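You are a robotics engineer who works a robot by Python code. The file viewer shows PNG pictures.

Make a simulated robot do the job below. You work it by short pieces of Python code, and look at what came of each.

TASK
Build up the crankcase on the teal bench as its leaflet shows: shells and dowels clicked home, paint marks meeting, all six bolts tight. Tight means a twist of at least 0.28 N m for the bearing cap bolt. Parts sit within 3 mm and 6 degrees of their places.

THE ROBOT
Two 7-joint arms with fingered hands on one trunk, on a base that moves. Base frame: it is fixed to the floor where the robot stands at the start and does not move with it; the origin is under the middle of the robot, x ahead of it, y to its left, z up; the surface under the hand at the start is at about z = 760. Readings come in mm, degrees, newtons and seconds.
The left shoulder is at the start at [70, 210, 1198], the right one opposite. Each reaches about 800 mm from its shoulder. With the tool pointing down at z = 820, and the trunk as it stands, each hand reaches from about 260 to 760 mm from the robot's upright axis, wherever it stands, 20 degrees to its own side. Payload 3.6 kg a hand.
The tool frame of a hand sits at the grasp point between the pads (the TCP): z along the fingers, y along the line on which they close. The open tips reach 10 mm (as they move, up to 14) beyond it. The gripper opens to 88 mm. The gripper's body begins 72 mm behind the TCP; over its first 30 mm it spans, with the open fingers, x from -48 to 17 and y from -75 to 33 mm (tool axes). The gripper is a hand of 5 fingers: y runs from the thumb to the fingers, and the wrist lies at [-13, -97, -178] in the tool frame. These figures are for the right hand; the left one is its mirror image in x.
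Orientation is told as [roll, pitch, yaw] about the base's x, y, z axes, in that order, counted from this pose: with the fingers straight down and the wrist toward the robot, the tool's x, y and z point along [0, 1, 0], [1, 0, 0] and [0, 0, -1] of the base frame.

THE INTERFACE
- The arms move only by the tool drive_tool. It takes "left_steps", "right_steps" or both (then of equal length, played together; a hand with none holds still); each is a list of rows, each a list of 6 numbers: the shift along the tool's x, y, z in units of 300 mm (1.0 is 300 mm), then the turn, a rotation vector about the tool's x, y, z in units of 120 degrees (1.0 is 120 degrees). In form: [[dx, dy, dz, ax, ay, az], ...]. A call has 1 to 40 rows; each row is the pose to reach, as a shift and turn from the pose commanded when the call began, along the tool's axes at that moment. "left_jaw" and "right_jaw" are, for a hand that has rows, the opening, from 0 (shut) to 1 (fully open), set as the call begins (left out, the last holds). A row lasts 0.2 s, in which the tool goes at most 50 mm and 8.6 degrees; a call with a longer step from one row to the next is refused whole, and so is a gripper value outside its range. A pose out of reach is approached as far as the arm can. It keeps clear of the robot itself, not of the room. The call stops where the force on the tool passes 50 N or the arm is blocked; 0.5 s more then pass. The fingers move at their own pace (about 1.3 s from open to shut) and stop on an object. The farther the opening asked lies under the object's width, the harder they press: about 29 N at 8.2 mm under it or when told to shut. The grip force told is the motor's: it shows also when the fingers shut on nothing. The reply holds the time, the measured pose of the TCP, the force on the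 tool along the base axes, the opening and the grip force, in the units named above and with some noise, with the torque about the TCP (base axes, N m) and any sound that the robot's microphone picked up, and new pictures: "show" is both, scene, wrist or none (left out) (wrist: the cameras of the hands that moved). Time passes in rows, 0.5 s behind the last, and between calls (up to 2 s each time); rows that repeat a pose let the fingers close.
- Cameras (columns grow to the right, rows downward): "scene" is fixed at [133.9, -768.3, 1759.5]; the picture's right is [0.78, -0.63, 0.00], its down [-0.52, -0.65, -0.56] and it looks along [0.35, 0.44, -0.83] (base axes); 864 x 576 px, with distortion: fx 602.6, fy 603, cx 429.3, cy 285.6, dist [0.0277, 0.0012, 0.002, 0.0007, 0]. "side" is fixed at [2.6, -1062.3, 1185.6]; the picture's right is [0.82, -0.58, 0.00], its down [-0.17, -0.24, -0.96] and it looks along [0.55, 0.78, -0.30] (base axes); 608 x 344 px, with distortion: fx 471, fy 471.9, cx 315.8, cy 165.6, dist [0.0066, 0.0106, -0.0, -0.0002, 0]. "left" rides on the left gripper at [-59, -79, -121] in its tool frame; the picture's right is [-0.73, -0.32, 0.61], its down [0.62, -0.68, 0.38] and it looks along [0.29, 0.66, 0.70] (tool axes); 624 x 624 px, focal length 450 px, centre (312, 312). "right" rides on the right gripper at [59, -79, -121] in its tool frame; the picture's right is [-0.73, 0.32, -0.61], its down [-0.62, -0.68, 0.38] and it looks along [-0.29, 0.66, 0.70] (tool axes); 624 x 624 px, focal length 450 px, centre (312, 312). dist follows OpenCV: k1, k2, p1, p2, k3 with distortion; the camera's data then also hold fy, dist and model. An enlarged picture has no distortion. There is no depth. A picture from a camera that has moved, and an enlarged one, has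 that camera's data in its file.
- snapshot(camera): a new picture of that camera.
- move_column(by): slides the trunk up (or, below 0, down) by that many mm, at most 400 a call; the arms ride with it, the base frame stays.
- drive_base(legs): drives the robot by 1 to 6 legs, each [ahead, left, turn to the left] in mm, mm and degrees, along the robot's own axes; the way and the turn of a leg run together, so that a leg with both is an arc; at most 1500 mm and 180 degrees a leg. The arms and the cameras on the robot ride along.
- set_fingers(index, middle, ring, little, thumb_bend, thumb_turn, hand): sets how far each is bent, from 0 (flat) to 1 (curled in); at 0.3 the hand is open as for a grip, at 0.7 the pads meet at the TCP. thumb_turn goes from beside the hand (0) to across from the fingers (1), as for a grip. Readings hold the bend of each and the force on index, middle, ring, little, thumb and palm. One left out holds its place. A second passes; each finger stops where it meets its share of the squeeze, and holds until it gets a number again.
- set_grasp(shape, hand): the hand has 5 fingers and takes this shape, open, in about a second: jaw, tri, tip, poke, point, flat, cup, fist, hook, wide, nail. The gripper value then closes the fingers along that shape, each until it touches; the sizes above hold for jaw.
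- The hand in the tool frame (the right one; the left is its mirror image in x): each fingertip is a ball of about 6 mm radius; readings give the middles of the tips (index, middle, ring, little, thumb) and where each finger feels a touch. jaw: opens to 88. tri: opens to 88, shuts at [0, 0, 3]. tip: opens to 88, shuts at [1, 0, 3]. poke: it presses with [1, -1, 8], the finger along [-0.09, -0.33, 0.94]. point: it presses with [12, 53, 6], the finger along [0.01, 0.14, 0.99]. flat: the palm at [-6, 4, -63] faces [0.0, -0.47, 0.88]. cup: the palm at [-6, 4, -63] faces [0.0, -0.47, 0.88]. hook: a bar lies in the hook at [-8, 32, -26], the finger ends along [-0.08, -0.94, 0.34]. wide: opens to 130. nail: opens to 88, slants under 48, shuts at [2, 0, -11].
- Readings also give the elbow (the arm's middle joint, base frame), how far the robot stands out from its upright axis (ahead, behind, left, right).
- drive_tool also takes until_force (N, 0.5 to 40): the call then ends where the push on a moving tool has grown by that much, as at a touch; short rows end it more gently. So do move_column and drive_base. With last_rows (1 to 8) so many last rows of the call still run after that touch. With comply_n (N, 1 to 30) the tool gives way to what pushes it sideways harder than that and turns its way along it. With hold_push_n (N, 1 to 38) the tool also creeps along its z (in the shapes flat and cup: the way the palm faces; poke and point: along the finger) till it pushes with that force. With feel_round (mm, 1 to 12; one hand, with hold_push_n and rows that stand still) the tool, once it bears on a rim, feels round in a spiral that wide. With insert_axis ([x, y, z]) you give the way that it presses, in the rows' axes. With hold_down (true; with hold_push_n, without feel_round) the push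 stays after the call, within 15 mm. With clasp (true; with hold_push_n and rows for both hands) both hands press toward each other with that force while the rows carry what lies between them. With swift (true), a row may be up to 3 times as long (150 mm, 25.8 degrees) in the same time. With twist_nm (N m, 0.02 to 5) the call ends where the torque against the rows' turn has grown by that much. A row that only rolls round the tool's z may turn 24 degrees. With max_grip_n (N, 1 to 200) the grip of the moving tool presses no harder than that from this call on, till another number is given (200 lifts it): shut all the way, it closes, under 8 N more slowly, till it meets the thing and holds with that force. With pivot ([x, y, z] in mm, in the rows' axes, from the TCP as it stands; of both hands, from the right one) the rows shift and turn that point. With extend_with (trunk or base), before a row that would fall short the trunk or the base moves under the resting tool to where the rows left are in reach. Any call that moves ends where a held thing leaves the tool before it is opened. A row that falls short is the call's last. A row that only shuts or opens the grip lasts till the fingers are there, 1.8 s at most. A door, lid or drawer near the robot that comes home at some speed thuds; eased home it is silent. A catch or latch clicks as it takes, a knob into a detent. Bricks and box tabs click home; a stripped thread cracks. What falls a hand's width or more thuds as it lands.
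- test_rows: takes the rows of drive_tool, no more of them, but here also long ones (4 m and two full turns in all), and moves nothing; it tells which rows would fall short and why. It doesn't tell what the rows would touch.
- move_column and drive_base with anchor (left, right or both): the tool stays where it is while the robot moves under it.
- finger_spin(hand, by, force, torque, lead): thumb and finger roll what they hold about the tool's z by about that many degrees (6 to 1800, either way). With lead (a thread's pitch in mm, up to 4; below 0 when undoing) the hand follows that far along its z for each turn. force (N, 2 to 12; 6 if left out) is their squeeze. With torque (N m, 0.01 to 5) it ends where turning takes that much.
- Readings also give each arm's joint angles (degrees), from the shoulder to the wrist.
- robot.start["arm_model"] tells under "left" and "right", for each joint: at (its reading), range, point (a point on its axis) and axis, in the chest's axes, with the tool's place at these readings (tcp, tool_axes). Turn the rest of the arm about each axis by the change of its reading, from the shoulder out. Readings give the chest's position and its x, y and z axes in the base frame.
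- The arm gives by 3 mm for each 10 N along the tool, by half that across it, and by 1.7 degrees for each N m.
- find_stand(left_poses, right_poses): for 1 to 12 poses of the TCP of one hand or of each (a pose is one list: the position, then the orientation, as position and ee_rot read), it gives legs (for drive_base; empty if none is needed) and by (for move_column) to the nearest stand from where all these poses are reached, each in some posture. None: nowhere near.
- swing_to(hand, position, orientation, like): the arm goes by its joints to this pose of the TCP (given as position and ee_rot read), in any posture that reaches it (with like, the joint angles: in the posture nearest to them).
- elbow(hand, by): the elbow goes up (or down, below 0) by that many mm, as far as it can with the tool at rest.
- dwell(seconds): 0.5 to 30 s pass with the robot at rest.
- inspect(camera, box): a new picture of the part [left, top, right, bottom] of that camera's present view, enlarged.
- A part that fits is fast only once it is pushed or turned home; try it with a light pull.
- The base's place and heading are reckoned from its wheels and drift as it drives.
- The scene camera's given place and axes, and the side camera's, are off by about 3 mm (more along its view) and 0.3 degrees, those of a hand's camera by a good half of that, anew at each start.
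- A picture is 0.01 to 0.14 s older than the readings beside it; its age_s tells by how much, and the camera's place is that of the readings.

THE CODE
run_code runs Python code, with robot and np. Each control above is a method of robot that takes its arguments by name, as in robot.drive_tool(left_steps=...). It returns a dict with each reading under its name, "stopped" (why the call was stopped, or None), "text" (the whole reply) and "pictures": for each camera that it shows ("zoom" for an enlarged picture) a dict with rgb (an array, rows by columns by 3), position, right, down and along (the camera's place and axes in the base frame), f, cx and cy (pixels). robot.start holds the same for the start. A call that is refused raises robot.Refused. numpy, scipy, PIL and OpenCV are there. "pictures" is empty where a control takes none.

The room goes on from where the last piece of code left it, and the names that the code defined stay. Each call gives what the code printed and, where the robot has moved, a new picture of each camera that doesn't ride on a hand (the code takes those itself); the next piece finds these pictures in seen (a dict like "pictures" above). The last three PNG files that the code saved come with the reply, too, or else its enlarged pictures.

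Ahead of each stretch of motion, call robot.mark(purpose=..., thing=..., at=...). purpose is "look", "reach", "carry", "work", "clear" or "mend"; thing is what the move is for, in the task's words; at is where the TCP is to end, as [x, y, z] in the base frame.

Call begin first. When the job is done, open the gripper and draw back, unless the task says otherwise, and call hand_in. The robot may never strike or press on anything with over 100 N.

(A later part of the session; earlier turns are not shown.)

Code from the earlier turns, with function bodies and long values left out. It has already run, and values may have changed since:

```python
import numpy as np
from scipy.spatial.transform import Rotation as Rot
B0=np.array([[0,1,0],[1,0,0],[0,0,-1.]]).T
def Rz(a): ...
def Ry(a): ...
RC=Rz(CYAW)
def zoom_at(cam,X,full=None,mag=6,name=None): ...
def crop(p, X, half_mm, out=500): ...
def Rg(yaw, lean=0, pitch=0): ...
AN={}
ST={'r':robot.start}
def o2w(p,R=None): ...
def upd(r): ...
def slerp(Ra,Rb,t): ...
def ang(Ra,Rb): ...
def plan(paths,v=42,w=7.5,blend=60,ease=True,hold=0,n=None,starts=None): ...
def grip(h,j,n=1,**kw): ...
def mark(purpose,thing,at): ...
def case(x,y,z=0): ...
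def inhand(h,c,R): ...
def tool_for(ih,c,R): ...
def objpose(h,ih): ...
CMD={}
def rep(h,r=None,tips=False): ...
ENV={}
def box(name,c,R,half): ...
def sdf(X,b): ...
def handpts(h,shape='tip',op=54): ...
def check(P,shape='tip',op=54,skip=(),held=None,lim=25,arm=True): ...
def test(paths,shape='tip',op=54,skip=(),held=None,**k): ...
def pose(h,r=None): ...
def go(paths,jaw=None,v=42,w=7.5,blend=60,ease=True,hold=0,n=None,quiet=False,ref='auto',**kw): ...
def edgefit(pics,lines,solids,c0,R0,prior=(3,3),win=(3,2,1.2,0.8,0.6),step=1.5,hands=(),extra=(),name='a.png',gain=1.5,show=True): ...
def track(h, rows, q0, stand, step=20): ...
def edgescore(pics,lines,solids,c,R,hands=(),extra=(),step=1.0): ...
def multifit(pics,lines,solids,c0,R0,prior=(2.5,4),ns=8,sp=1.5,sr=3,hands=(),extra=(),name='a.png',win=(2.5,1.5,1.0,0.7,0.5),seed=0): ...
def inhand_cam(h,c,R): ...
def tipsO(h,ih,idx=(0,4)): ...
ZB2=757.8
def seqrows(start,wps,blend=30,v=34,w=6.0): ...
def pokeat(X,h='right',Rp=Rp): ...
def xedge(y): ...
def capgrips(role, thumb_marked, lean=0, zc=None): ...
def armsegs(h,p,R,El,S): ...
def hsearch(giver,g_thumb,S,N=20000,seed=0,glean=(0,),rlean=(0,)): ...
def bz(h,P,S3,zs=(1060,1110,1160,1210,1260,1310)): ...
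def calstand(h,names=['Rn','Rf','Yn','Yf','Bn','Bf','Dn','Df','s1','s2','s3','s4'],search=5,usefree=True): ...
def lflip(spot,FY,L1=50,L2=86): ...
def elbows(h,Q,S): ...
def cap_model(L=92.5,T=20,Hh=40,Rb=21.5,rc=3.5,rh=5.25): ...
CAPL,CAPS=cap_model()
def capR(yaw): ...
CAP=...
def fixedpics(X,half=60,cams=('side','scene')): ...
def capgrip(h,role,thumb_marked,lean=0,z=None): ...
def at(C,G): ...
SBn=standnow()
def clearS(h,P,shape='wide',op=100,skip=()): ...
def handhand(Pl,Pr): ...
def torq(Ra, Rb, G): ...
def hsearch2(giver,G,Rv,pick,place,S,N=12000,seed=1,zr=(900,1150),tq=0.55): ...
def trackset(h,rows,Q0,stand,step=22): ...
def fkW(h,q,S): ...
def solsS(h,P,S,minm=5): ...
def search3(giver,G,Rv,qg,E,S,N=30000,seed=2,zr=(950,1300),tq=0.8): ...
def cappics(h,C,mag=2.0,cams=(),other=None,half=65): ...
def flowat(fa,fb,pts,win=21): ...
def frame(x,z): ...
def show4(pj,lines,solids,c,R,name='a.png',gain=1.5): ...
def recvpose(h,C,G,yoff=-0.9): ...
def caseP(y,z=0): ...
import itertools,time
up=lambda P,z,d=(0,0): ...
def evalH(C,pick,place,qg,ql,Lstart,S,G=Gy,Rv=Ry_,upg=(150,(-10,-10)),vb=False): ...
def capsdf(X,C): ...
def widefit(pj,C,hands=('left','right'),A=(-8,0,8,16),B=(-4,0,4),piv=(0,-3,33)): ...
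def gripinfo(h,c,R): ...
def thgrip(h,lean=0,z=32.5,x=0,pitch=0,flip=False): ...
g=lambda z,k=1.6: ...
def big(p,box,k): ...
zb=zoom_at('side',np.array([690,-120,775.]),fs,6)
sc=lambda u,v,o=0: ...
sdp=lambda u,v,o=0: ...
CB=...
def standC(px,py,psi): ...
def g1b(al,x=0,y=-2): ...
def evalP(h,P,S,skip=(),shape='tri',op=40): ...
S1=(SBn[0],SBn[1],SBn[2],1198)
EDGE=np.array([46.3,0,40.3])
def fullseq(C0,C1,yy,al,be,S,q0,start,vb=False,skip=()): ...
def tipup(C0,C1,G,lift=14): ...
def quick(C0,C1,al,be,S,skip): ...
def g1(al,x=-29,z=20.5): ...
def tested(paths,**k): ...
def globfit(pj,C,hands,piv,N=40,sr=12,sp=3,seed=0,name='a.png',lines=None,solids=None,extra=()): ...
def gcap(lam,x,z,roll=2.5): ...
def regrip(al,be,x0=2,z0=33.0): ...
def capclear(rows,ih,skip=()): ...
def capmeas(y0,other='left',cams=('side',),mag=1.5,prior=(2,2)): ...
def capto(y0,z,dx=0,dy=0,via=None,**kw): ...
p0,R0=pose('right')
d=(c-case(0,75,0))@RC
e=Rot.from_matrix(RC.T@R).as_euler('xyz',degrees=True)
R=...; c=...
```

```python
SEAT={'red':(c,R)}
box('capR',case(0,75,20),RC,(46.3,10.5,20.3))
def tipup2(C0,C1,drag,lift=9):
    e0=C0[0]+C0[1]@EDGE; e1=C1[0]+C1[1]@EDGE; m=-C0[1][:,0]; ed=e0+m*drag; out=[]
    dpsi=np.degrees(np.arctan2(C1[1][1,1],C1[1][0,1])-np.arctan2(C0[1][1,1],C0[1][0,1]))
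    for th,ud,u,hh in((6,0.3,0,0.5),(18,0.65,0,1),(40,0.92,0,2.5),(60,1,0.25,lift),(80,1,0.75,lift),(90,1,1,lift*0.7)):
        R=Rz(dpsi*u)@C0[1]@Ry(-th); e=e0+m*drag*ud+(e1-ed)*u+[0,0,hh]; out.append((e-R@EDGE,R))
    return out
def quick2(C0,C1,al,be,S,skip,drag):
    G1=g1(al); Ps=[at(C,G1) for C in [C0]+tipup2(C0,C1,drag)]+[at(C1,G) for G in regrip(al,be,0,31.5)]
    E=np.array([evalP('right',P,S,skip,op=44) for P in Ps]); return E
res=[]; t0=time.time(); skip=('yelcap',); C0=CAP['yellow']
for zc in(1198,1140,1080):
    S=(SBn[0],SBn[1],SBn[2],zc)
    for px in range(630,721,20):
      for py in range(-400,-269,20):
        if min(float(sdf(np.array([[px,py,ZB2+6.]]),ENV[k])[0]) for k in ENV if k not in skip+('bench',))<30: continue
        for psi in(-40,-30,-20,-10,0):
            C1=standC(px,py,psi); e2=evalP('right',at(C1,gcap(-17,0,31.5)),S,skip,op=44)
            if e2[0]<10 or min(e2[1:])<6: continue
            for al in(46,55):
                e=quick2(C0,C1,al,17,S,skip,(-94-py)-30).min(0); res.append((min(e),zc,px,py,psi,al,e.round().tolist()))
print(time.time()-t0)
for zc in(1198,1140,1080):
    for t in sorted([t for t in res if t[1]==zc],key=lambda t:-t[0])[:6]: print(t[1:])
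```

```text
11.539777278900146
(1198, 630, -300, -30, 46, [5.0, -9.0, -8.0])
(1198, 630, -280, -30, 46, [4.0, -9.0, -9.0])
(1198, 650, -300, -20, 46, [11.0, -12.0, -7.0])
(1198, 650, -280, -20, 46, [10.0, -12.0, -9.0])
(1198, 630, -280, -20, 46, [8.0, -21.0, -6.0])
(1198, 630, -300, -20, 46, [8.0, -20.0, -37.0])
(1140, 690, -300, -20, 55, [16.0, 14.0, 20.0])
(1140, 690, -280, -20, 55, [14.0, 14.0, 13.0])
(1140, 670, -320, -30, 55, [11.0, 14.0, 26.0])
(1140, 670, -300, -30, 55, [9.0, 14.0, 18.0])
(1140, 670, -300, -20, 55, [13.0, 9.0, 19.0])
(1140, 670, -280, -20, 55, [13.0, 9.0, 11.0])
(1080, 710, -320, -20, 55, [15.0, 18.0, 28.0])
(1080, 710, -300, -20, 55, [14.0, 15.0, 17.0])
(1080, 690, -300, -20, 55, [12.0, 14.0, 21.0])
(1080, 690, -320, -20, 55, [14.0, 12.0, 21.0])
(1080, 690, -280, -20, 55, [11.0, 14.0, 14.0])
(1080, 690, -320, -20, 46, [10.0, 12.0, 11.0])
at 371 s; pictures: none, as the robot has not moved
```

```python
S2=(SBn[0],SBn[1],SBn[2],1139); AL=54; BE=15
def g1(al,x=-31,z=17):
    R=Rz(90)@B0@Ry(-(180-al))@Rz(2.5); return np.array([x,0,z])-R@np.array([0,0,3.3]),R
def regrip(al,be,x0=0,z0=33.0): return [gcap(-(180-al),-31,17),gcap(-(180-al)+18,-38,21),gcap(-90,-42,28),gcap(-55,-26,37),gcap(-be-6,-6,37),gcap(-be,x0,z0)]
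G1=g1(AL); P1=at(CAP['yellow'],G1); pre=(P1[0]-P1[1][:,2]*40+[0,0,12],P1[1]); dz=np.array([0,0,58.])
p0,R0=pose('right'); qR=np.array(ST['r']['right_joint angles'])
wpR=[(p0+[0,0,30],R0),(np.array([560,-130,1020.]),slerp(R0,pre[1],0.35)),(np.array([640,-200,950.]),slerp(R0,pre[1],0.85)),(pre[0]+dz,pre[1])]
PLp=(np.array([545,80,1012.])+dz,Rg(-95,0))
Pp=test({'right':wpR,'left':[PLp]},'tri',44,skip=('yelcap',),v=36,w=7,blend=40)
v,Q=track('right',Pp['right'],qR,S1); print(v,Q[-1].round()); q=Q[-1]
for C1 in(standC(690,-305,-20),standC(685,-310,-24),standC(695,-310,-18)):
    G2=gcap(-BE,0,33); P2=at(C1,G2); pl=at(caseP(0),G2); mid=(np.array([600,-290,960.]),slerp(P2[1],pl[1],0.6))
    segs=[seqrows(pre,[P1]),seqrows(P1,[at(C,G1) for C in tipup2(CAP['yellow'],C1,180)],blend=10),seqrows(at(C1,G1),[at(C1,G) for G in regrip(AL,BE)[1:]],blend=10),seqrows(P2,[up(P2,20),mid,up(pl,55,(0,-60)),up(pl,42),pl],blend=30)]
    q_=q
    for i,sg in enumerate(segs):
        v,Q=track('right',sg,q_,S2)
        if Q is None: print('fail',i); break
        q_=Q[-1]; A=[armsegs('right',*P,fkW('right',qq,S2)[2][3],S2)[4:9] for P,qq in zip(sg,Q)]
        print(i,len(sg),round(v),q_.round(),'hand',min((round(clearS('right',P,'tri',44,skip=('yelcap',))[0]),clearS('right',P,'tri',44,skip=('yelcap',))[1]) for P in sg),'arm',min((round(float((sdf(a,bx)-np.array([65,55,48,48,48])).min())),k) for a in A for k,bx in ENV.items()))
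    print()
```

```text
18 rows: ['every row is in reach']
right hand clearance {'crankin': (8.3, 0, (0, -28, 3)), 'kflange': (20.0, 0, (7, 28, 3)), 'sh': (20.8, 0, (0, -28, 3)), 'capR': (11.9, 0, (0, -28, 3))} 
   arm (min,max over elbow, row) {} 
   margins [37, 38, 40, 43, 44, 42, 40, 39, 40, 39, 39, 39, 39, 39, 40, 41, 41, 41]
left hand clearance {} 
   arm (min,max over elbow, row) {} 
   margins [23, 24, 24, 24, 24, 24, 24, 25, 25, 25, 25, 25, 25, 24, 24, 24, 24, 24]
28.060668230524044 [ 59.  30. -73.  53. 130. -36.  -8.]
0 4 42 [ 53.  24. -65.  50. 121. -36.  -8.] hand (5, 'bench') arm (66, 'nose')
1 19 15 [  86.   -1. -130.   35.   67.  -66.   55.] hand (9, 'bench') arm (25, 'crankin')
2 21 14 [ 51.  14.   5.  16.  93. -55. -25.] hand (10, 'bench') arm (26, 'crankin')
3 27 23 [ 96.  39. -97. 111.  99. -45. -33.] hand (-9, 'crankin') arm (45, 'v1')

0 4 42 [ 53.  24. -65.  50. 121. -36.  -8.] hand (5, 'bench') arm (66, 'nose')
1 19 13 [  86.   -3. -134.   31.   72.  -68.   55.] hand (9, 'bench') arm (26, 'crankin')
2 21 13 [ 41.  21. -19.  36. 115. -43. -14.] hand (10, 'bench') arm (27, 'crankin')
3 27 25 [ 96.  39. -97. 111.  99. -45. -33.] hand (-9, 'crankin') arm (44, 'v1')

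0 4 42 [ 53.  24. -65.  50. 121. -36.  -8.] hand (5, 'bench') arm (66, 'nose')
1 19 17 [  86.   -0. -130.   35.   66.  -64.   53.] hand (8, 'bench') arm (28, 'crankin')
fail 2
at 371 s; pictures: scene, side
```

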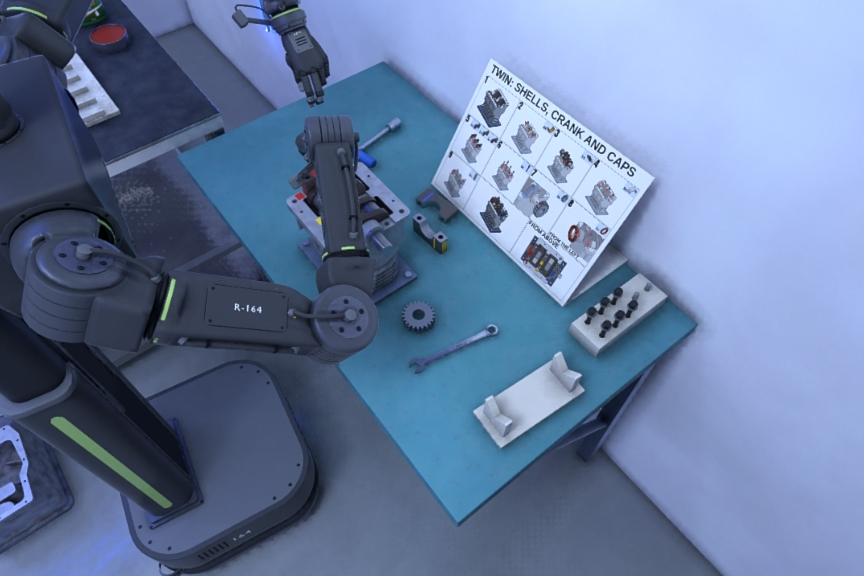

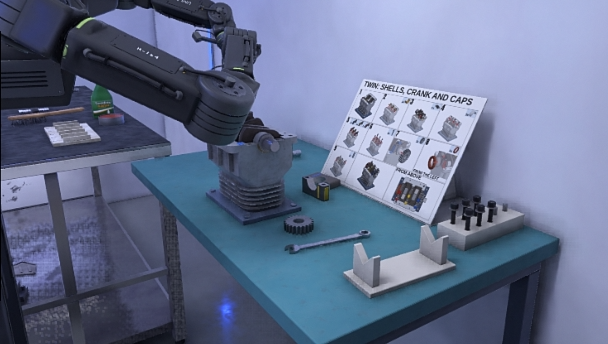

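```python
C1y=standC(685,-310,-24)
mark('reach','yellow bearing cap',pre[0])
r=go({'right':wpR,'left':[PLp]},jaw={'right':42/88},v=36,w=7,blend=40)
r=upd(robot.move_column(by=-58)); CMD.clear(); rep('right',tips=True)
C=CAP['yellow']; pj=cappics('right',C,mag=1.8,cams=('scene','side'),half=70)
c,R=multifit(pj[1:],CAPL,CAPS,*C,hands=('right',),name='b.png',ns=2,prior=(1,1,0.5,0.3,0.3,1))
cr,Rr=multifit([pj[0]],CAPL,CAPS,c,R,prior=(3,3,2,0.1,0.1,0.3),sr=0.1,ns=5,hands=('right',),name='a.png'); print('hand cam only',cr-c,ang(R,Rr))
```

```text
t=375.5 right p=[ 651.6  -205.15  875.47] rpy=[53.96  2.08  0.53] F=[-0.7  0.1 -0.1] T=[0.02 0.01 0.03] w=40.9 g=0.1 ff=[0.1, 0.0, 0.0, 0.0, 0.1, 0.0] q=[45.9, 24.4, -41.3, 56.1, 96.6, -47.9, 2.2] cz=1197.0
   err [-0.24  0.81 -1.2 ] 0.22 meas-cmd [-0.33  1.1  -1.63] 0.3 rows 18
t=375.5 left p=[ 546.85   79.95 1069.7 ] rpy=[  0.35   0.18 -95.  ] F=[-0.4 -0.3 -0.2] T=[-0.01  0.02 -0.02] w=36.1 g=0.0 ff=[0.0, 0.0, 0.0, 0.1, 0.0, 0.0] q=[122.3, 51.5, -124.0, 100.9, -42.2, 54.4, 124.1] cz=1197.0
   err [ 1.85 -0.05 -0.3 ] 0.39 meas-cmd [ 2.51 -0.04 -0.4 ] 0.53 rows 18
t=376.8 right p=[ 651.14 -205.17  816.28] rpy=[53.82  2.18  0.58] F=[ 0.3 -0.5 -0.4] T=[ 0.06  0.   -0.02] w=40.9 g=0.1 ff=[0.0, 0.1, 0.0, 0.1, 0.0, 0.1] q=[46.1, 24.6, -41.8, 56.2, 96.8, -47.6, 2.3] cz=1140.0
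  tips [[7.4, 26.2, 3.8], [-6.9, 26.7, 2.7], [-21.6, -6.2, -46.8], [-30.2, -7.2, -52.3], [0.3, -28.7, 2.5]] bend [0.51, 0.51, 0.95, 0.96, 0.53, 1.0]
scores [np.float64(0.74), np.float64(0.74)]
   0.738 [ 649.36 -140.08  798.21] [179.75  -0.05  92.1 ]
   0.738 [ 649.35 -140.09  798.21] [179.72  -0.06  92.1 ]
edgefit [ 649.36 -140.08  798.2 ] [179.73  -0.04  92.09] d [-0.01 -0.   -0.   -0.01 -0.02 -0.01] n [253, 159] med 0.07
scores [np.float64(0.97), np.float64(0.97), np.float64(0.97), np.float64(0.97), np.float64(0.26)]
   0.966 [ 648.08 -139.97  798.93] [179.94   0.1   92.09]
   0.966 [ 648.07 -139.99  798.94] [179.94   0.08  92.09]
   0.965 [ 648.11 -139.94  798.88] [179.94  -0.03  92.14]
edgefit [ 648.07 -140.    798.96] [179.94   0.1   92.08] d [-0.01 -0.02  0.03 -0.01  0.   -0.01] n [276] med 0.07
hand cam only [-1.29  0.08  0.75] 0.25681379239808233
at 377 s; pictures: scene, side, b.png, a.png
```

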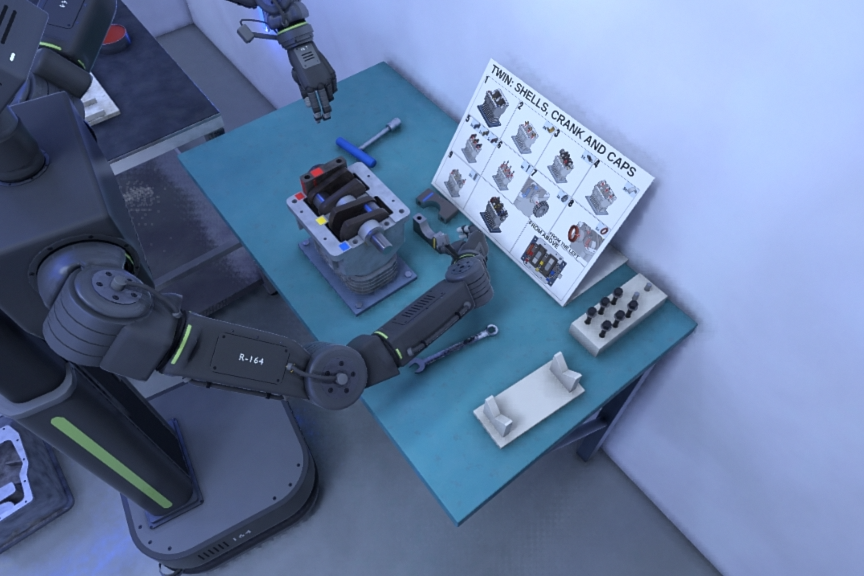

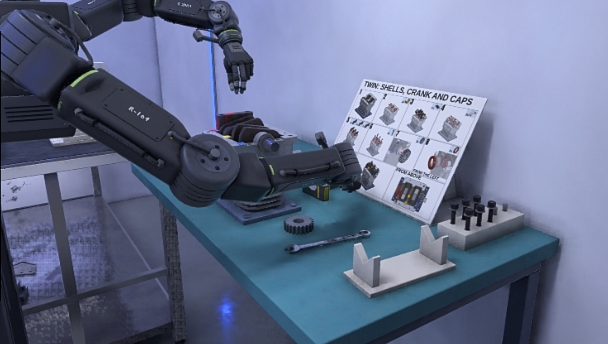

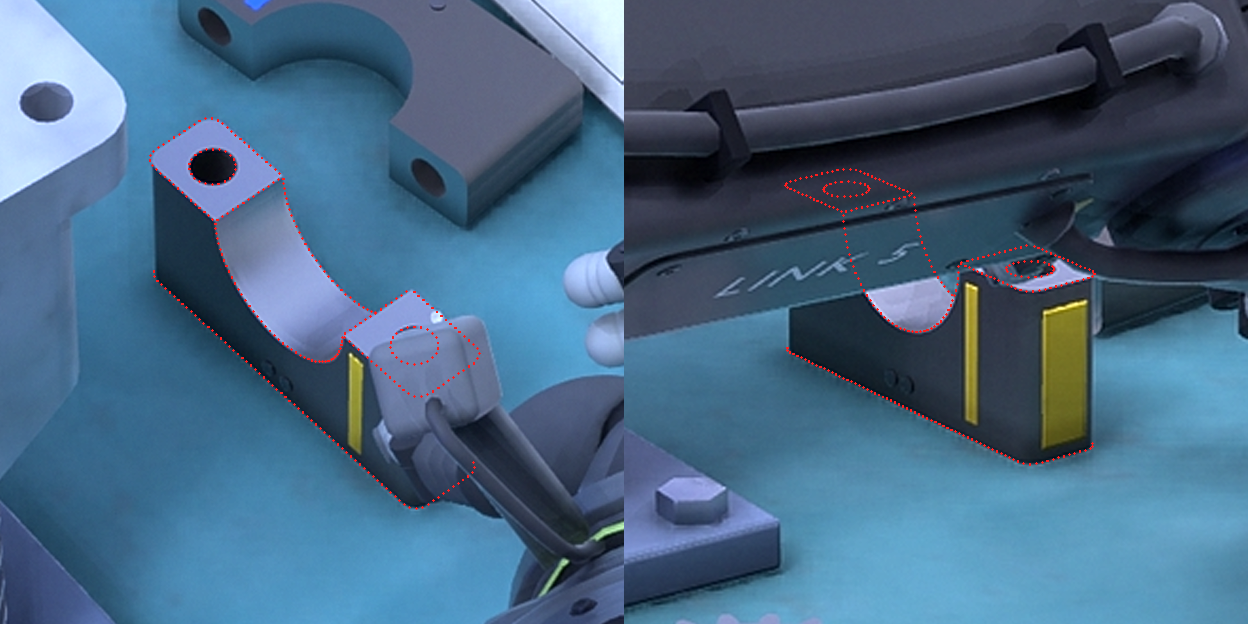

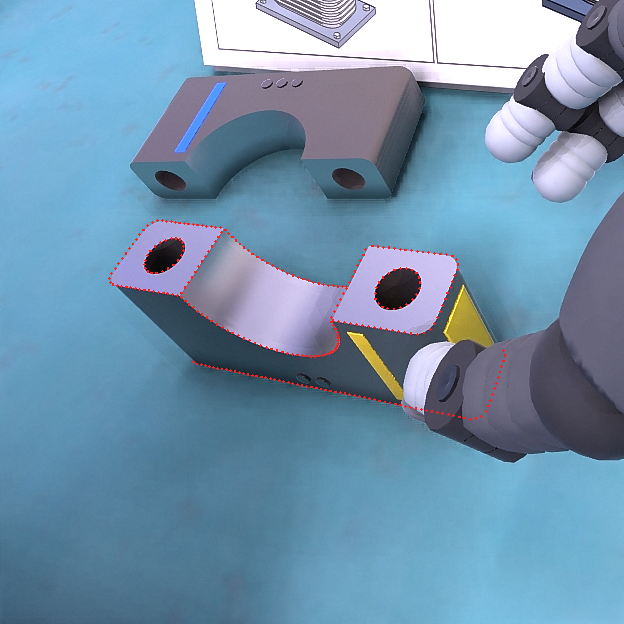

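```python
zsb=crop(zoom_at('scene',CB[0]+CB[1]@[0,0,20],None,6),CB[0]+CB[1]@[0,0,20],70,624)
CB=edgefit([zsb,zb],CAPL,CAPS,*CB,prior=(3,3,0.3,0.1,0.1,3),win=(2,1,0.6),extra=[(CAP['yellow'][0],CAP['yellow'][1],CAPS)],name='c.png'); CAP['blue']=CB
Cy=(cr,Rr); T=recvpose('right',Cy,G1,yoff=-1.5); mark('reach','yellow bearing cap',T[0])
r=go({'right':[T]},v=20,ref='meas',until_force=4) if False else go({'right':[T]},v=20,ref='meas')
pj=cappics('right',Cy,mag=1.8,cams=(),half=70)
cr,Rr=edgefit([pj[0]],CAPL,CAPS,*Cy,prior=(2,2,1,0.1,0.1,0.3),win=(2,1.5,1,0.7,0.5),hands=('right',),name='a.png')
tp_=tipsO('right',inhand_cam('right',cr,Rr),(0,1,4)); ymid=((tp_[0,1]+tp_[1,1])/2+tp_[2,1])/2; print(tp_,ymid)
if abs(ymid)<2.5 and abs(tp_[2,0]+31)<4 and abs(tp_[2,2]-17)<4 and np.linalg.norm(r['right_force'])<2.5:
    r=grip('right',0.05,max_grip_n=15)
    pj=cappics('right',Cy,mag=1.8,cams=(),half=70)
    cr,Rr=multifit([pj[0]],CAPL,CAPS,cr,Rr,prior=(2,2,1,0.3,0.3,2),sr=0.3,ns=3,hands=('right',),name='a.png'); IH=gripinfo('right',cr,Rr)
```

```text
edgefit [695.97 -85.45 768.38] [-88.49   0.05 -82.02] d [-0.01 -0.17 -0.02 -0.01 -0.14  0.03] n [294, 164] med 0.08
t=378.2 right p=[ 652.36 -174.23  784.62] rpy=[54.2   1.87  0.62] F=[0.7 0.1 0. ] T=[ 0.   -0.01  0.02] w=40.9 g=0.1 ff=[0.1, 0.0, 0.0, 0.0, 0.0, 0.0] q=[44.2, 19.6, -41.7, 52.0, 96.4, -44.5, -1.7] cz=1140.0
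   err [ 1.13 -0.52  0.2 ] 0.28 meas-cmd [ 1.54 -0.69  0.27] 0.38 rows 5
edgefit [ 649.72 -141.15  799.26] [179.93   0.1   91.98] d [ 1.65 -1.16  0.3   0.01 -0.02 -0.1 ] n [265] med 0.08
[[-26.95  28.56  12.43]
 [-36.18  28.46  23.42]
 [-30.79 -26.59  15.56]] 0.9612155975849035
t=380.4 right p=[ 652.11 -174.1   784.73] rpy=[54.18  1.85  0.58] F=[ 0.9 -0.6  0.8] T=[ 0.   -0.01 -0.03] w=17.3 g=15.3 ff=[6.3, 6.9, 0.0, 0.0, 12.4, 0.0] q=[44.1, 19.7, -41.8, 52.4, 96.3, -44.3, -1.4] cz=1140.0
  tips [[7.4, 11.5, 3.3], [-7.7, 12.4, 3.0], [-21.3, -6.0, -54.6], [-31.1, -4.5, -59.3], [0.5, -15.7, 2.6]] bend [0.65, 0.64, 1.0, 1.0, 0.61, 1.0]
scores [np.float64(0.95), np.float64(0.95), np.float64(0.95)]
   0.953 [ 650.97 -141.66  799.43] [179.87   0.08  94.49]
   0.953 [ 650.89 -141.77  799.54] [179.8    0.08  94.5 ]
   0.953 [ 650.9  -141.74  799.51] [179.81   0.11  94.48]
edgefit [ 650.95 -141.69  799.45] [179.84   0.07  94.5 ] d [-0.02 -0.03  0.03  0.01 -0.02  0.01] n [271] med 0.08
right tips [[-26.7, 11.1, 11.6], [-35.8, 11.0, 23.7], [-89.2, -10.4, 0.5], [-29.4, -16.5, 15.8]] 
    touch [[-27.1, 8.1, 11.7], [-36.6, 8.5, 24.3], None, None, [-30.5, -13.2, 16.1]] [6.3, 6.9, 0.0, 0.0, 12.4, 0.0] 
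    ih [31.56 -1.84 17.84] [  3.51 -54.26  -6.79]
at 380 s; pictures: scene, side, c.png, a.png
```

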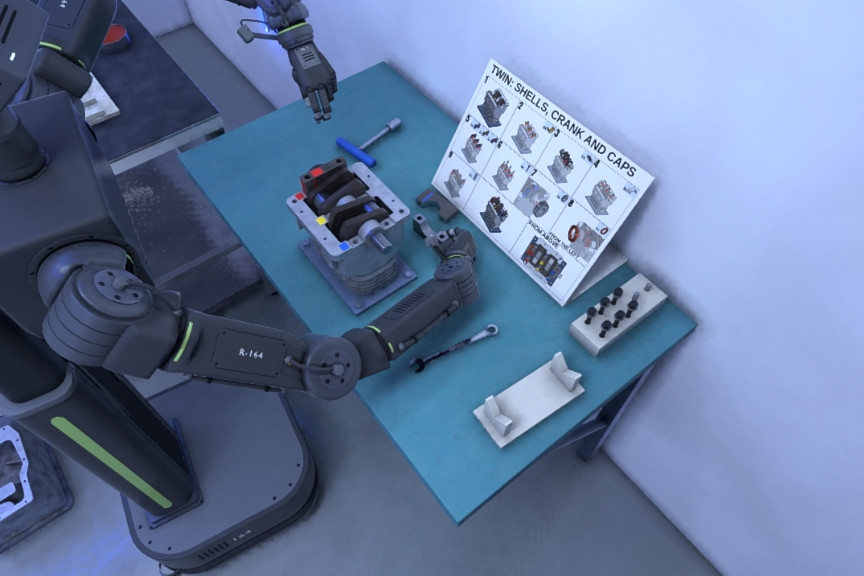

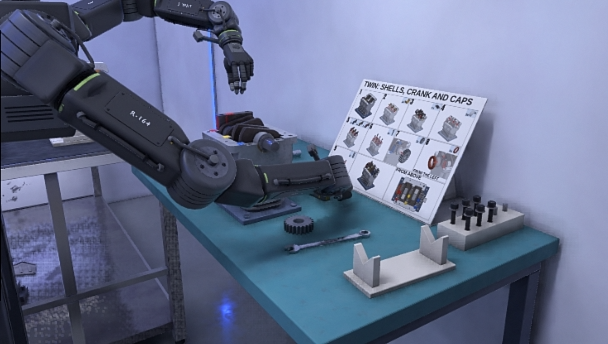

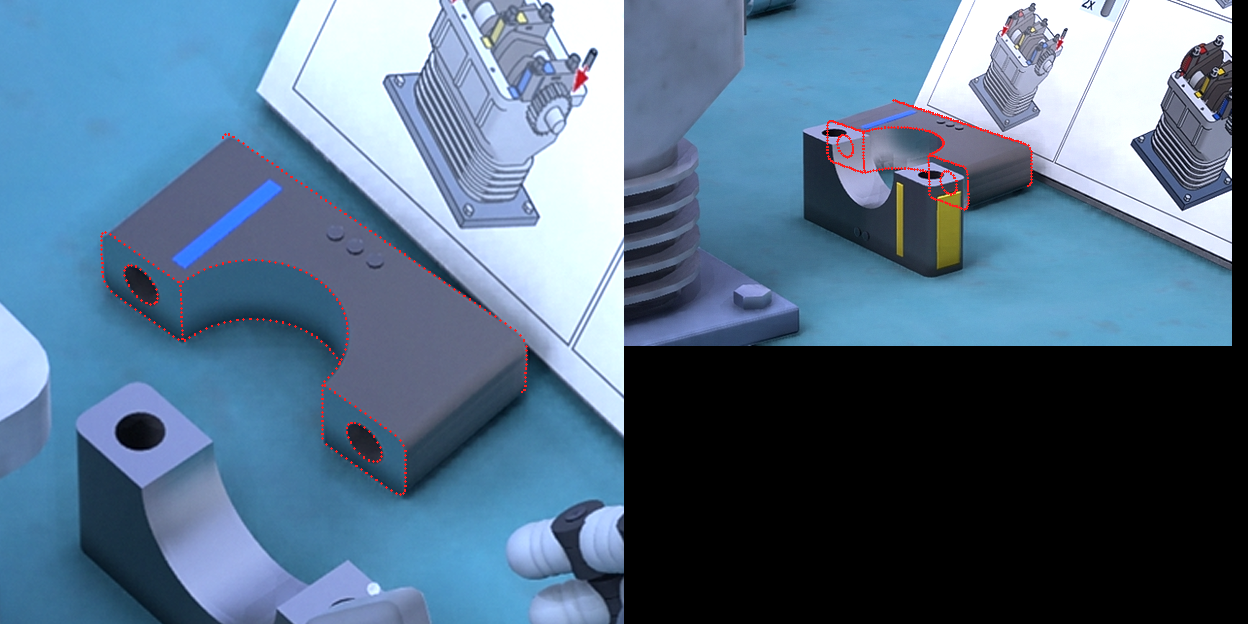

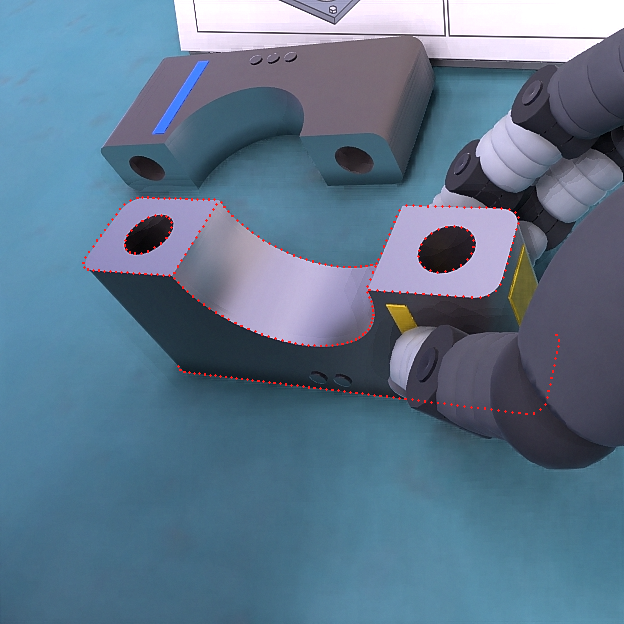

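```python
ENV.pop('yelcap',None)
C0=(cr,Rr); C1=(C1y[0]+np.array([0,0,1.2]),C1y[1]); ihp=inhand('right',*C0)
wp=[tool_for(ihp,*C) for C in tipup2(C0,C1,180,lift=10)]
Pp,rows=plan({'right':wp},v=26,w=6,blend=15); check(Pp,'tri',24,lim=35); print(capclear(Pp['right'],ihp,skip=('bench',)))
if tested({'right':wp},v=26,w=6,blend=15):
    mark('carry','yellow bearing cap',wp[-1][0])
    r=go({'right':wp},v=26,w=6,blend=15,ref='meas'); rep('right',tips=True)
    C=objpose('right',IH); pj=cappics('right',C,mag=1.6,cams=('scene','side'),half=70)
    c,R=globfit(pj,C,('right',),(-31,0,17),N=20,sr=5,sp=1.5); IH=gripinfo('right',c,R); print(R.round(2),'corners above bench',[round(float((c+R@[46.3,y,z])[2]-ZB2),1) for y in(-10,10) for z in(0,40.3)])
```

```text
right hand clearance {'bench': (9.2, 0, (-38, 27, -33)), 'flange': (8.4, 14, (62, -87, -129)), 'body': (26.9, 14, (62, -87, -129)), 'crankin': (31.7, 16, (-13, -97, -178))} 
   arm (min,max over elbow, row) {'flange': (-6, 71, 15), 'body': (9, 84, 15), 'crankin': (-16, 33, 17), 'nose': (-5, 62, 17), 'sh': (-12, 51, 17)} 
   margins [44, 43, 43, 43, 45, 48, 49, 49, 47, 44, 40, 36, 32, 28, 25, 20, 17, 14, 12, 12]
(39.9, 'blucap', 0)
20 rows ['every row is in reach']
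t=384.9 right p=[ 684.82 -303.74  844.97] rpy=[-35.83  -4.01 -26.08] F=[-0.8 -0.4 -3.7] T=[ 0.01 -0.02  0.02] w=16.8 g=15.2 ff=[5.6, 6.0, 0.1, 0.0, 11.7, 0.0] q=[74.6, 5.8, -89.3, 41.7, 26.6, -81.7, 52.0] cz=1138.9
   err [-0.94  0.54  0.33] 0.17 meas-cmd [-0.65  0.1   0.22] 0.18 rows 20
t=384.9 right p=[ 684.82 -303.74  844.97] rpy=[-35.83  -4.01 -26.08] F=[-0.8 -0.4 -3.7] T=[ 0.01 -0.02  0.02] w=16.8 g=15.2 ff=[5.6, 6.0, 0.1, 0.0, 11.7, 0.0] q=[74.6, 5.8, -89.3, 41.7, 26.6, -81.7, 52.0] cz=1138.9
  tips [[7.4, 11.5, 3.3], [-7.7, 12.4, 3.0], [-21.2, -4.1, -54.9], [-31.1, -4.5, -59.3], [-0.7, -15.2, 1.6]] bend [0.64, 0.64, 1.0, 1.0, 0.61, 1.0]
[0.73, 0.73, 0.73, 0.73, 0.73, 0.73]
scores [np.float64(0.73), np.float64(0.73), np.float64(0.73), np.float64(0.72)]
   0.727 [ 691.16 -289.23  812.18] [ -47.99   89.37 -162.82]
   0.727 [ 691.16 -289.26  812.16] [ -50.57   89.38 -165.42]
   0.726 [ 691.16 -289.24  812.18] [ -49.66   89.38 -164.49]
edgefit [ 691.15 -289.18  812.23] [ -46.52   89.35 -161.3 ] d [-0.01  0.05  0.05 -0.02  0.01  0.05] n [265, 203, 193] med 0.14
right tips [[-26.9, 11.8, 12.3], [-36.0, 11.7, 24.5], [-89.5, -8.5, 1.5], [-30.9, -15.4, 17.3]] 
    touch [[-27.9, 8.9, 13.1], [-35.9, 9.3, 24.7], None, None, [-29.9, -11.5, 17.5]] [5.6, 6.0, 0.1, 0.0, 11.7, 0.0] 
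    ih [32.23 -2.7  17.44] [  4.91 -54.37  -7.7 ]
[[-0.01  0.91 -0.42]
 [-0.   -0.42 -0.91]
 [-1.   -0.01  0.01]] corners above bench [8.2, 8.5, 8.1, 8.4]
at 385 s; pictures: scene, side, a.png
```

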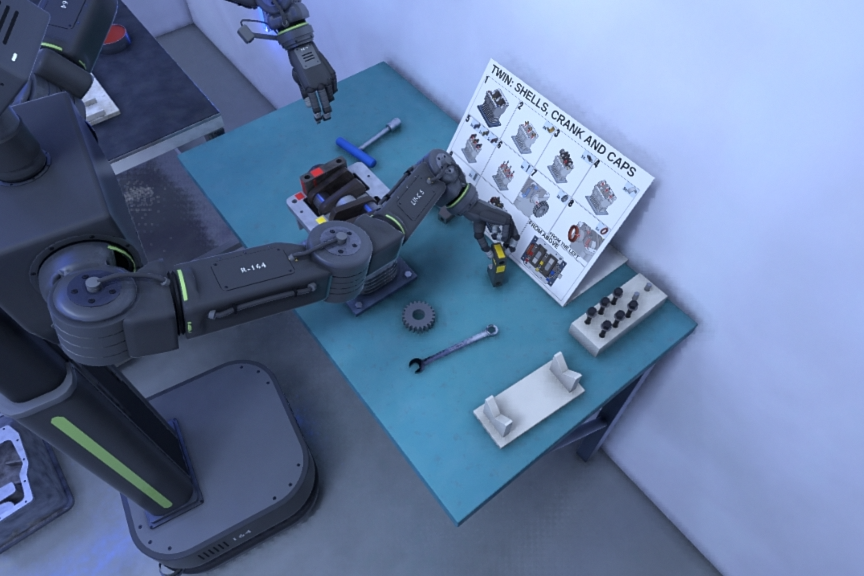

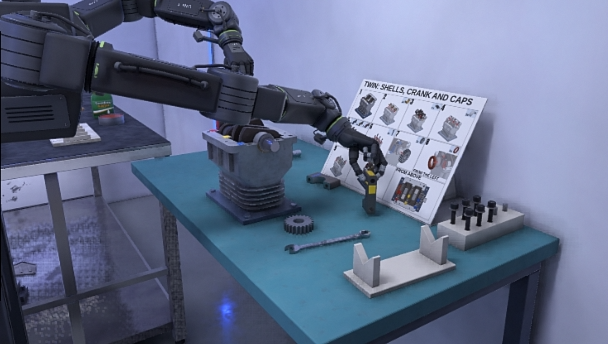

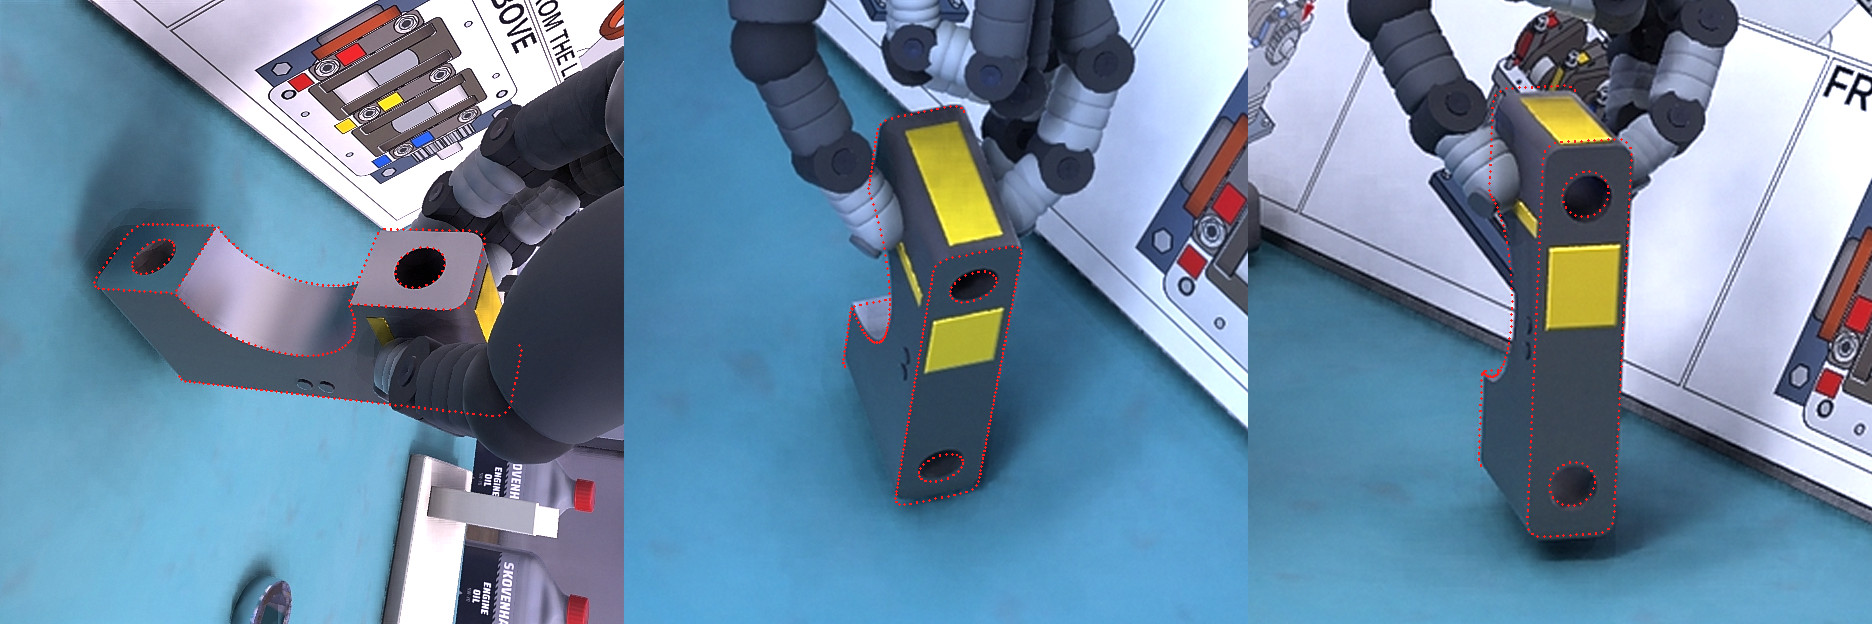

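```python
def armclear(h='right'):
    El=o2w(np.array(ST['r'][h+'_elbow'])); p,R_=pose(h); W=p+R_@AN[h]['wt']; Y=El+(W-El)*np.linspace(0,1,8)[:,None]
    return sorted((round(float((sdf(Y,b)-np.array([65,58,50,46,46,46,46,48])).min())),k) for k,b in ENV.items())[:3]
print(armclear(),o2w(np.array(ST['r']['right_elbow'])))
Cs=(c-np.array([0,0,8.2]),R); p0,R0=pose('right')
if armclear()[0][0]>12 and tested({'right':[(p0-[0,0,9],R0)]},v=3.5):
    r=go({'right':[(p0-[0,0,9.0],R0)]},v=3.5,ref='meas',until_force=5); print(armclear())
    pj=cappics('right',Cs,mag=1.6,cams=('scene','side'),half=70)
    c,R=multifit(pj[1:],CAPL,CAPS,*Cs,hands=('right',),name='a.png',ns=4,prior=(3,2),sr=1); print(R.round(3),'corners above bench',[round(float((c+R@[46.3,y,z])[2]-ZB2),1) for y in(-10,10) for z in(0,40.3)])
    Cs=(c,R); Cm=(c+np.array([0,0,1.]),R); wp=[at(Cm,G) for G in regrip(AL,BE)[1:]]
    Pp=test({'right':wp},'tri',46,v=30,w=6.5,blend=10)
    Hh=handpts('right','tri',46); Hh=Hh[(Hh[:,2]>-100)]; print('hand-cap gap',[round(float((capsdf(p+Hh[:,:3]@Rr_.T,Cm)-Hh[:,3]).min()),1) for p,Rr_ in Pp['right']])
```

```text
[(19, 'crankin'), (23, 'flange'), (30, 'sh')] [ 359.39 -276.41 1059.1 ]
5 rows ['every row is in reach']
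t=386.7 right p=[ 686.92 -301.58  838.07] rpy=[-35.79  -4.1  -26.02] F=[ 0.3  1.2 -1.4] T=[ 0.02 -0.04  0.02] w=16.9 g=15.2 ff=[6.0, 6.4, 0.0, 0.1, 12.2, 0.0] q=[74.0, 4.6, -89.2, 39.2, 26.1, -80.3, 51.8] cz=1138.9
   >> stopped in row 5 (right hand): the force on the tool changed by as much as was asked; the commanded pose now lies on the row's line, as far along as the tool got
   err [2.11 2.16 2.09] 0.12 meas-cmd [1.42 2.3  2.31] 0.11 rows 5
[(12, 'crankin'), (17, 'flange'), (24, 'sh')]
scores [np.float64(0.84), np.float64(0.84), np.float64(0.84), np.float64(0.4)]
   0.837 [ 694.51 -286.5   804.28] [-81.6   89.92 163.75]
   0.837 [ 694.56 -286.44  804.31] [-142.79   89.91  102.58]
   0.837 [ 694.56 -286.44  804.32] [-146.17   89.91   99.2 ]
edgefit [ 694.57 -286.44  804.31] [-141.7    89.91  103.67] d [ 0.05  0.06  0.02  0.07 -0.06  0.01] n [255, 257] med 0.06
[[-0.    0.91 -0.42]
 [ 0.   -0.42 -0.91]
 [-1.   -0.   -0.  ]] corners above bench [0.2, 0.2, 0.2, 0.1]
20 rows: ['every row is in reach']
right hand clearance {'flange': (21.8, 0, (-13, -97, -178)), 'bench': (10.9, 19, (-38, 27, -33)), 'spanner': (14.0, 19, (-13, -48, -113)), 'v1': (21.9, 19, (-13, -97, -178)), 'ring': (10.7, 19, (-13, -48, -113))} 
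   arm (min,max over elbow, row) {'flange': (5, 42, 1), 'body': (23, 46, 0), 'crankin': (-15, 26, 0), 'nose': (0, 51, 0), 'sh': (-8, 41, 0)} 
   margins [12, 15, 18, 21, 24, 27, 31, 35, 39, 44, 49, 53, 57, 60, 59, 56, 51, 46, 41, 38]
hand-cap gap [10.9, 11.1, 11.3, 11.4, 11.5, 11.5, 11.5, 11.5, 11.5, 11.5, 11.5, 11.5, 11.5, 11.5, 11.5, 11.5, 11.5, 11.5, 11.5, 11.5]
at 387 s; pictures: scene, side, a.png
```

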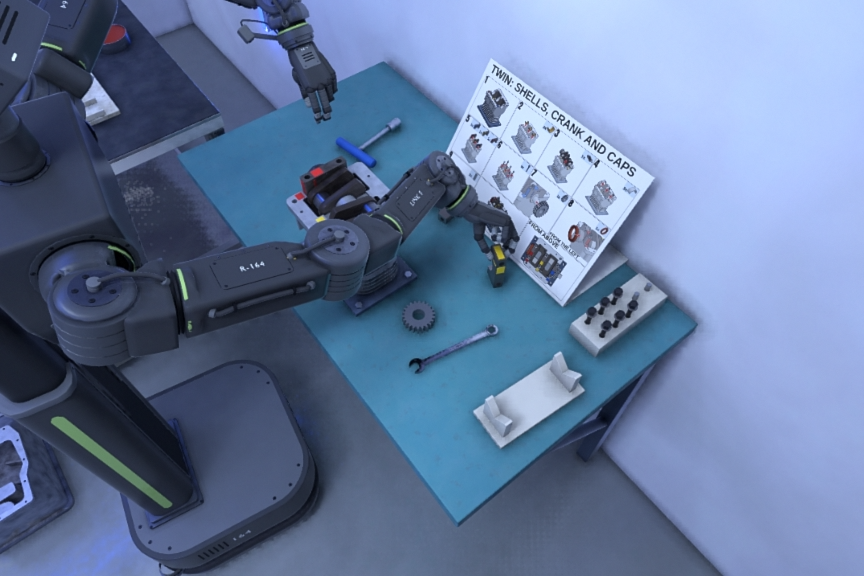

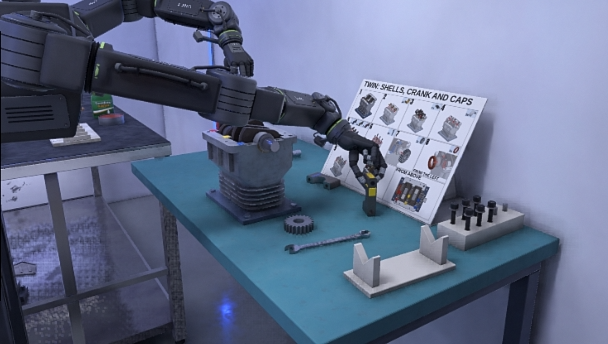

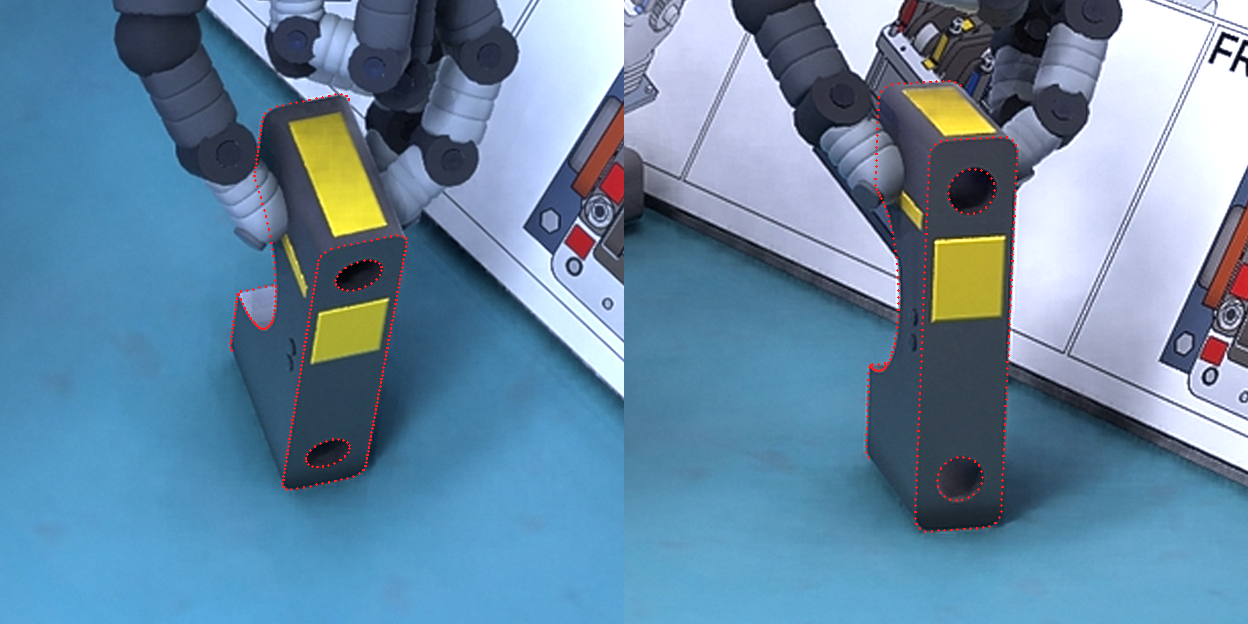

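```python
mark('reach','yellow bearing cap',wp[-1][0])
r=grip('right',46/88)
pj=cappics('right',Cs,mag=1.6,cams=('scene','side'),half=70)
c,R=edgefit(pj[1:],CAPL,CAPS,*Cs,prior=(2,2),win=(2,1.5,1,0.7,0.5),hands=('right',),name='b.png'); sc_=edgescore(pj[1:],CAPL,CAPS,c,R,('right',),()); print(c-Cs[0],ang(R,Cs[1]),sc_)
if sc_>0.6 and np.linalg.norm(c-Cs[0])<2 and ang(R,Cs[1])<3:
    Cs=(c,R); Cm=(c+np.array([0,0,1.]),R); wp=[at(Cm,G) for G in regrip(AL,BE,0,32.3)[1:]]
    r=go({'right':wp},v=30,w=6.5,blend=10,ref='meas'); rep('right',tips=True)
    pj=cappics('right',Cs,mag=1.6,cams=('scene','side'),half=70)
    cr,Rr=multifit([pj[0]],CAPL,CAPS,c,R,prior=(3,0.5),sr=0.2,ns=6,hands=('right',),name='a.png'); print(cr-c); print(tipsO('right',inhand_cam('right',cr,Rr),(0,1,4)))
```

```text
t=388.4 right p=[ 686.74 -301.81  837.86] rpy=[-35.83  -4.09 -25.99] F=[-0.4 -0.6  0.9] T=[ 0.02 -0.04  0.  ] w=44.8 g=0.0 ff=[0.0, 0.1, 0.0, 0.1, 0.1, 0.0] q=[73.9, 4.5, -89.2, 39.0, 26.1, -80.2, 51.8] cz=1138.4
  tips [[7.5, 28.5, 2.9], [-7.7, 29.3, 3.1], [-20.6, -5.7, -48.1], [-30.6, -7.2, -52.2], [0.2, -29.5, 1.4]] bend [0.5, 0.49, 0.96, 0.96, 0.5, 1.0]
edgefit [ 694.36 -286.41  804.33] [121.38  89.86   6.89] d [-0.21  0.03  0.02 -0.07 -0.16  0.15] n [277, 277] med 0.07
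[-0.21  0.03  0.02] 0.23010519365998636 0.8375118020652664
t=392.9 right p=[ 678.57 -319.84  806.33] rpy=[ 75.22   2.26 -24.85] F=[-0.3  0.1  0.3] T=[0.01 0.01 0.04] w=45.1 g=0.1 ff=[0.0, 0.1, 0.1, 0.1, 0.1, 0.1] q=[39.0, 23.4, -24.3, 42.7, 118.9, -38.8, -11.7] cz=1137.2
   err [-1.07 -1.13  0.2 ] 0.32 meas-cmd [-1.69 -1.9   0.  ] 0.44 rows 20
t=392.9 right p=[ 678.57 -319.84  806.33] rpy=[ 75.22   2.26 -24.85] F=[-0.3  0.1  0.3] T=[0.01 0.01 0.04] w=45.1 g=0.1 ff=[0.0, 0.1, 0.1, 0.1, 0.1, 0.1] q=[39.0, 23.4, -24.3, 42.7, 118.9, -38.8, -11.7] cz=1137.2
  tips [[7.5, 28.5, 2.9], [-7.7, 29.3, 3.1], [-20.1, -6.4, -46.0], [-30.6, -7.2, -52.2], [0.2, -29.5, 1.4]] bend [0.5, 0.49, 0.95, 0.96, 0.5, 1.0]
scores [np.float64(0.87), np.float64(0.87), np.float64(0.87), np.float64(0.87), np.float64(0.46), np.float64(0.35)]
   0.869 [ 694.99 -287.98  807.13] [ 99.95  89.8  -14.62]
   0.869 [ 694.98 -287.98  807.14] [102.36  89.78 -12.21]
   0.868 [ 695.02 -287.97  807.11] [ 98.36  89.78 -16.21]
edgefit [ 694.98 -287.99  807.15] [101.3   89.78 -13.29] d [-0.01 -0.02  0.02  0.   -0.02 -0.02] n [182] med 0.04
[ 0.62 -1.58  2.82]
[[ -4.79  27.16  32.27]
 [  9.98  27.29  35.96]
 [ -0.71 -31.09  35.42]]
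at 393 s; pictures: scene, side, b.png, a.png
```

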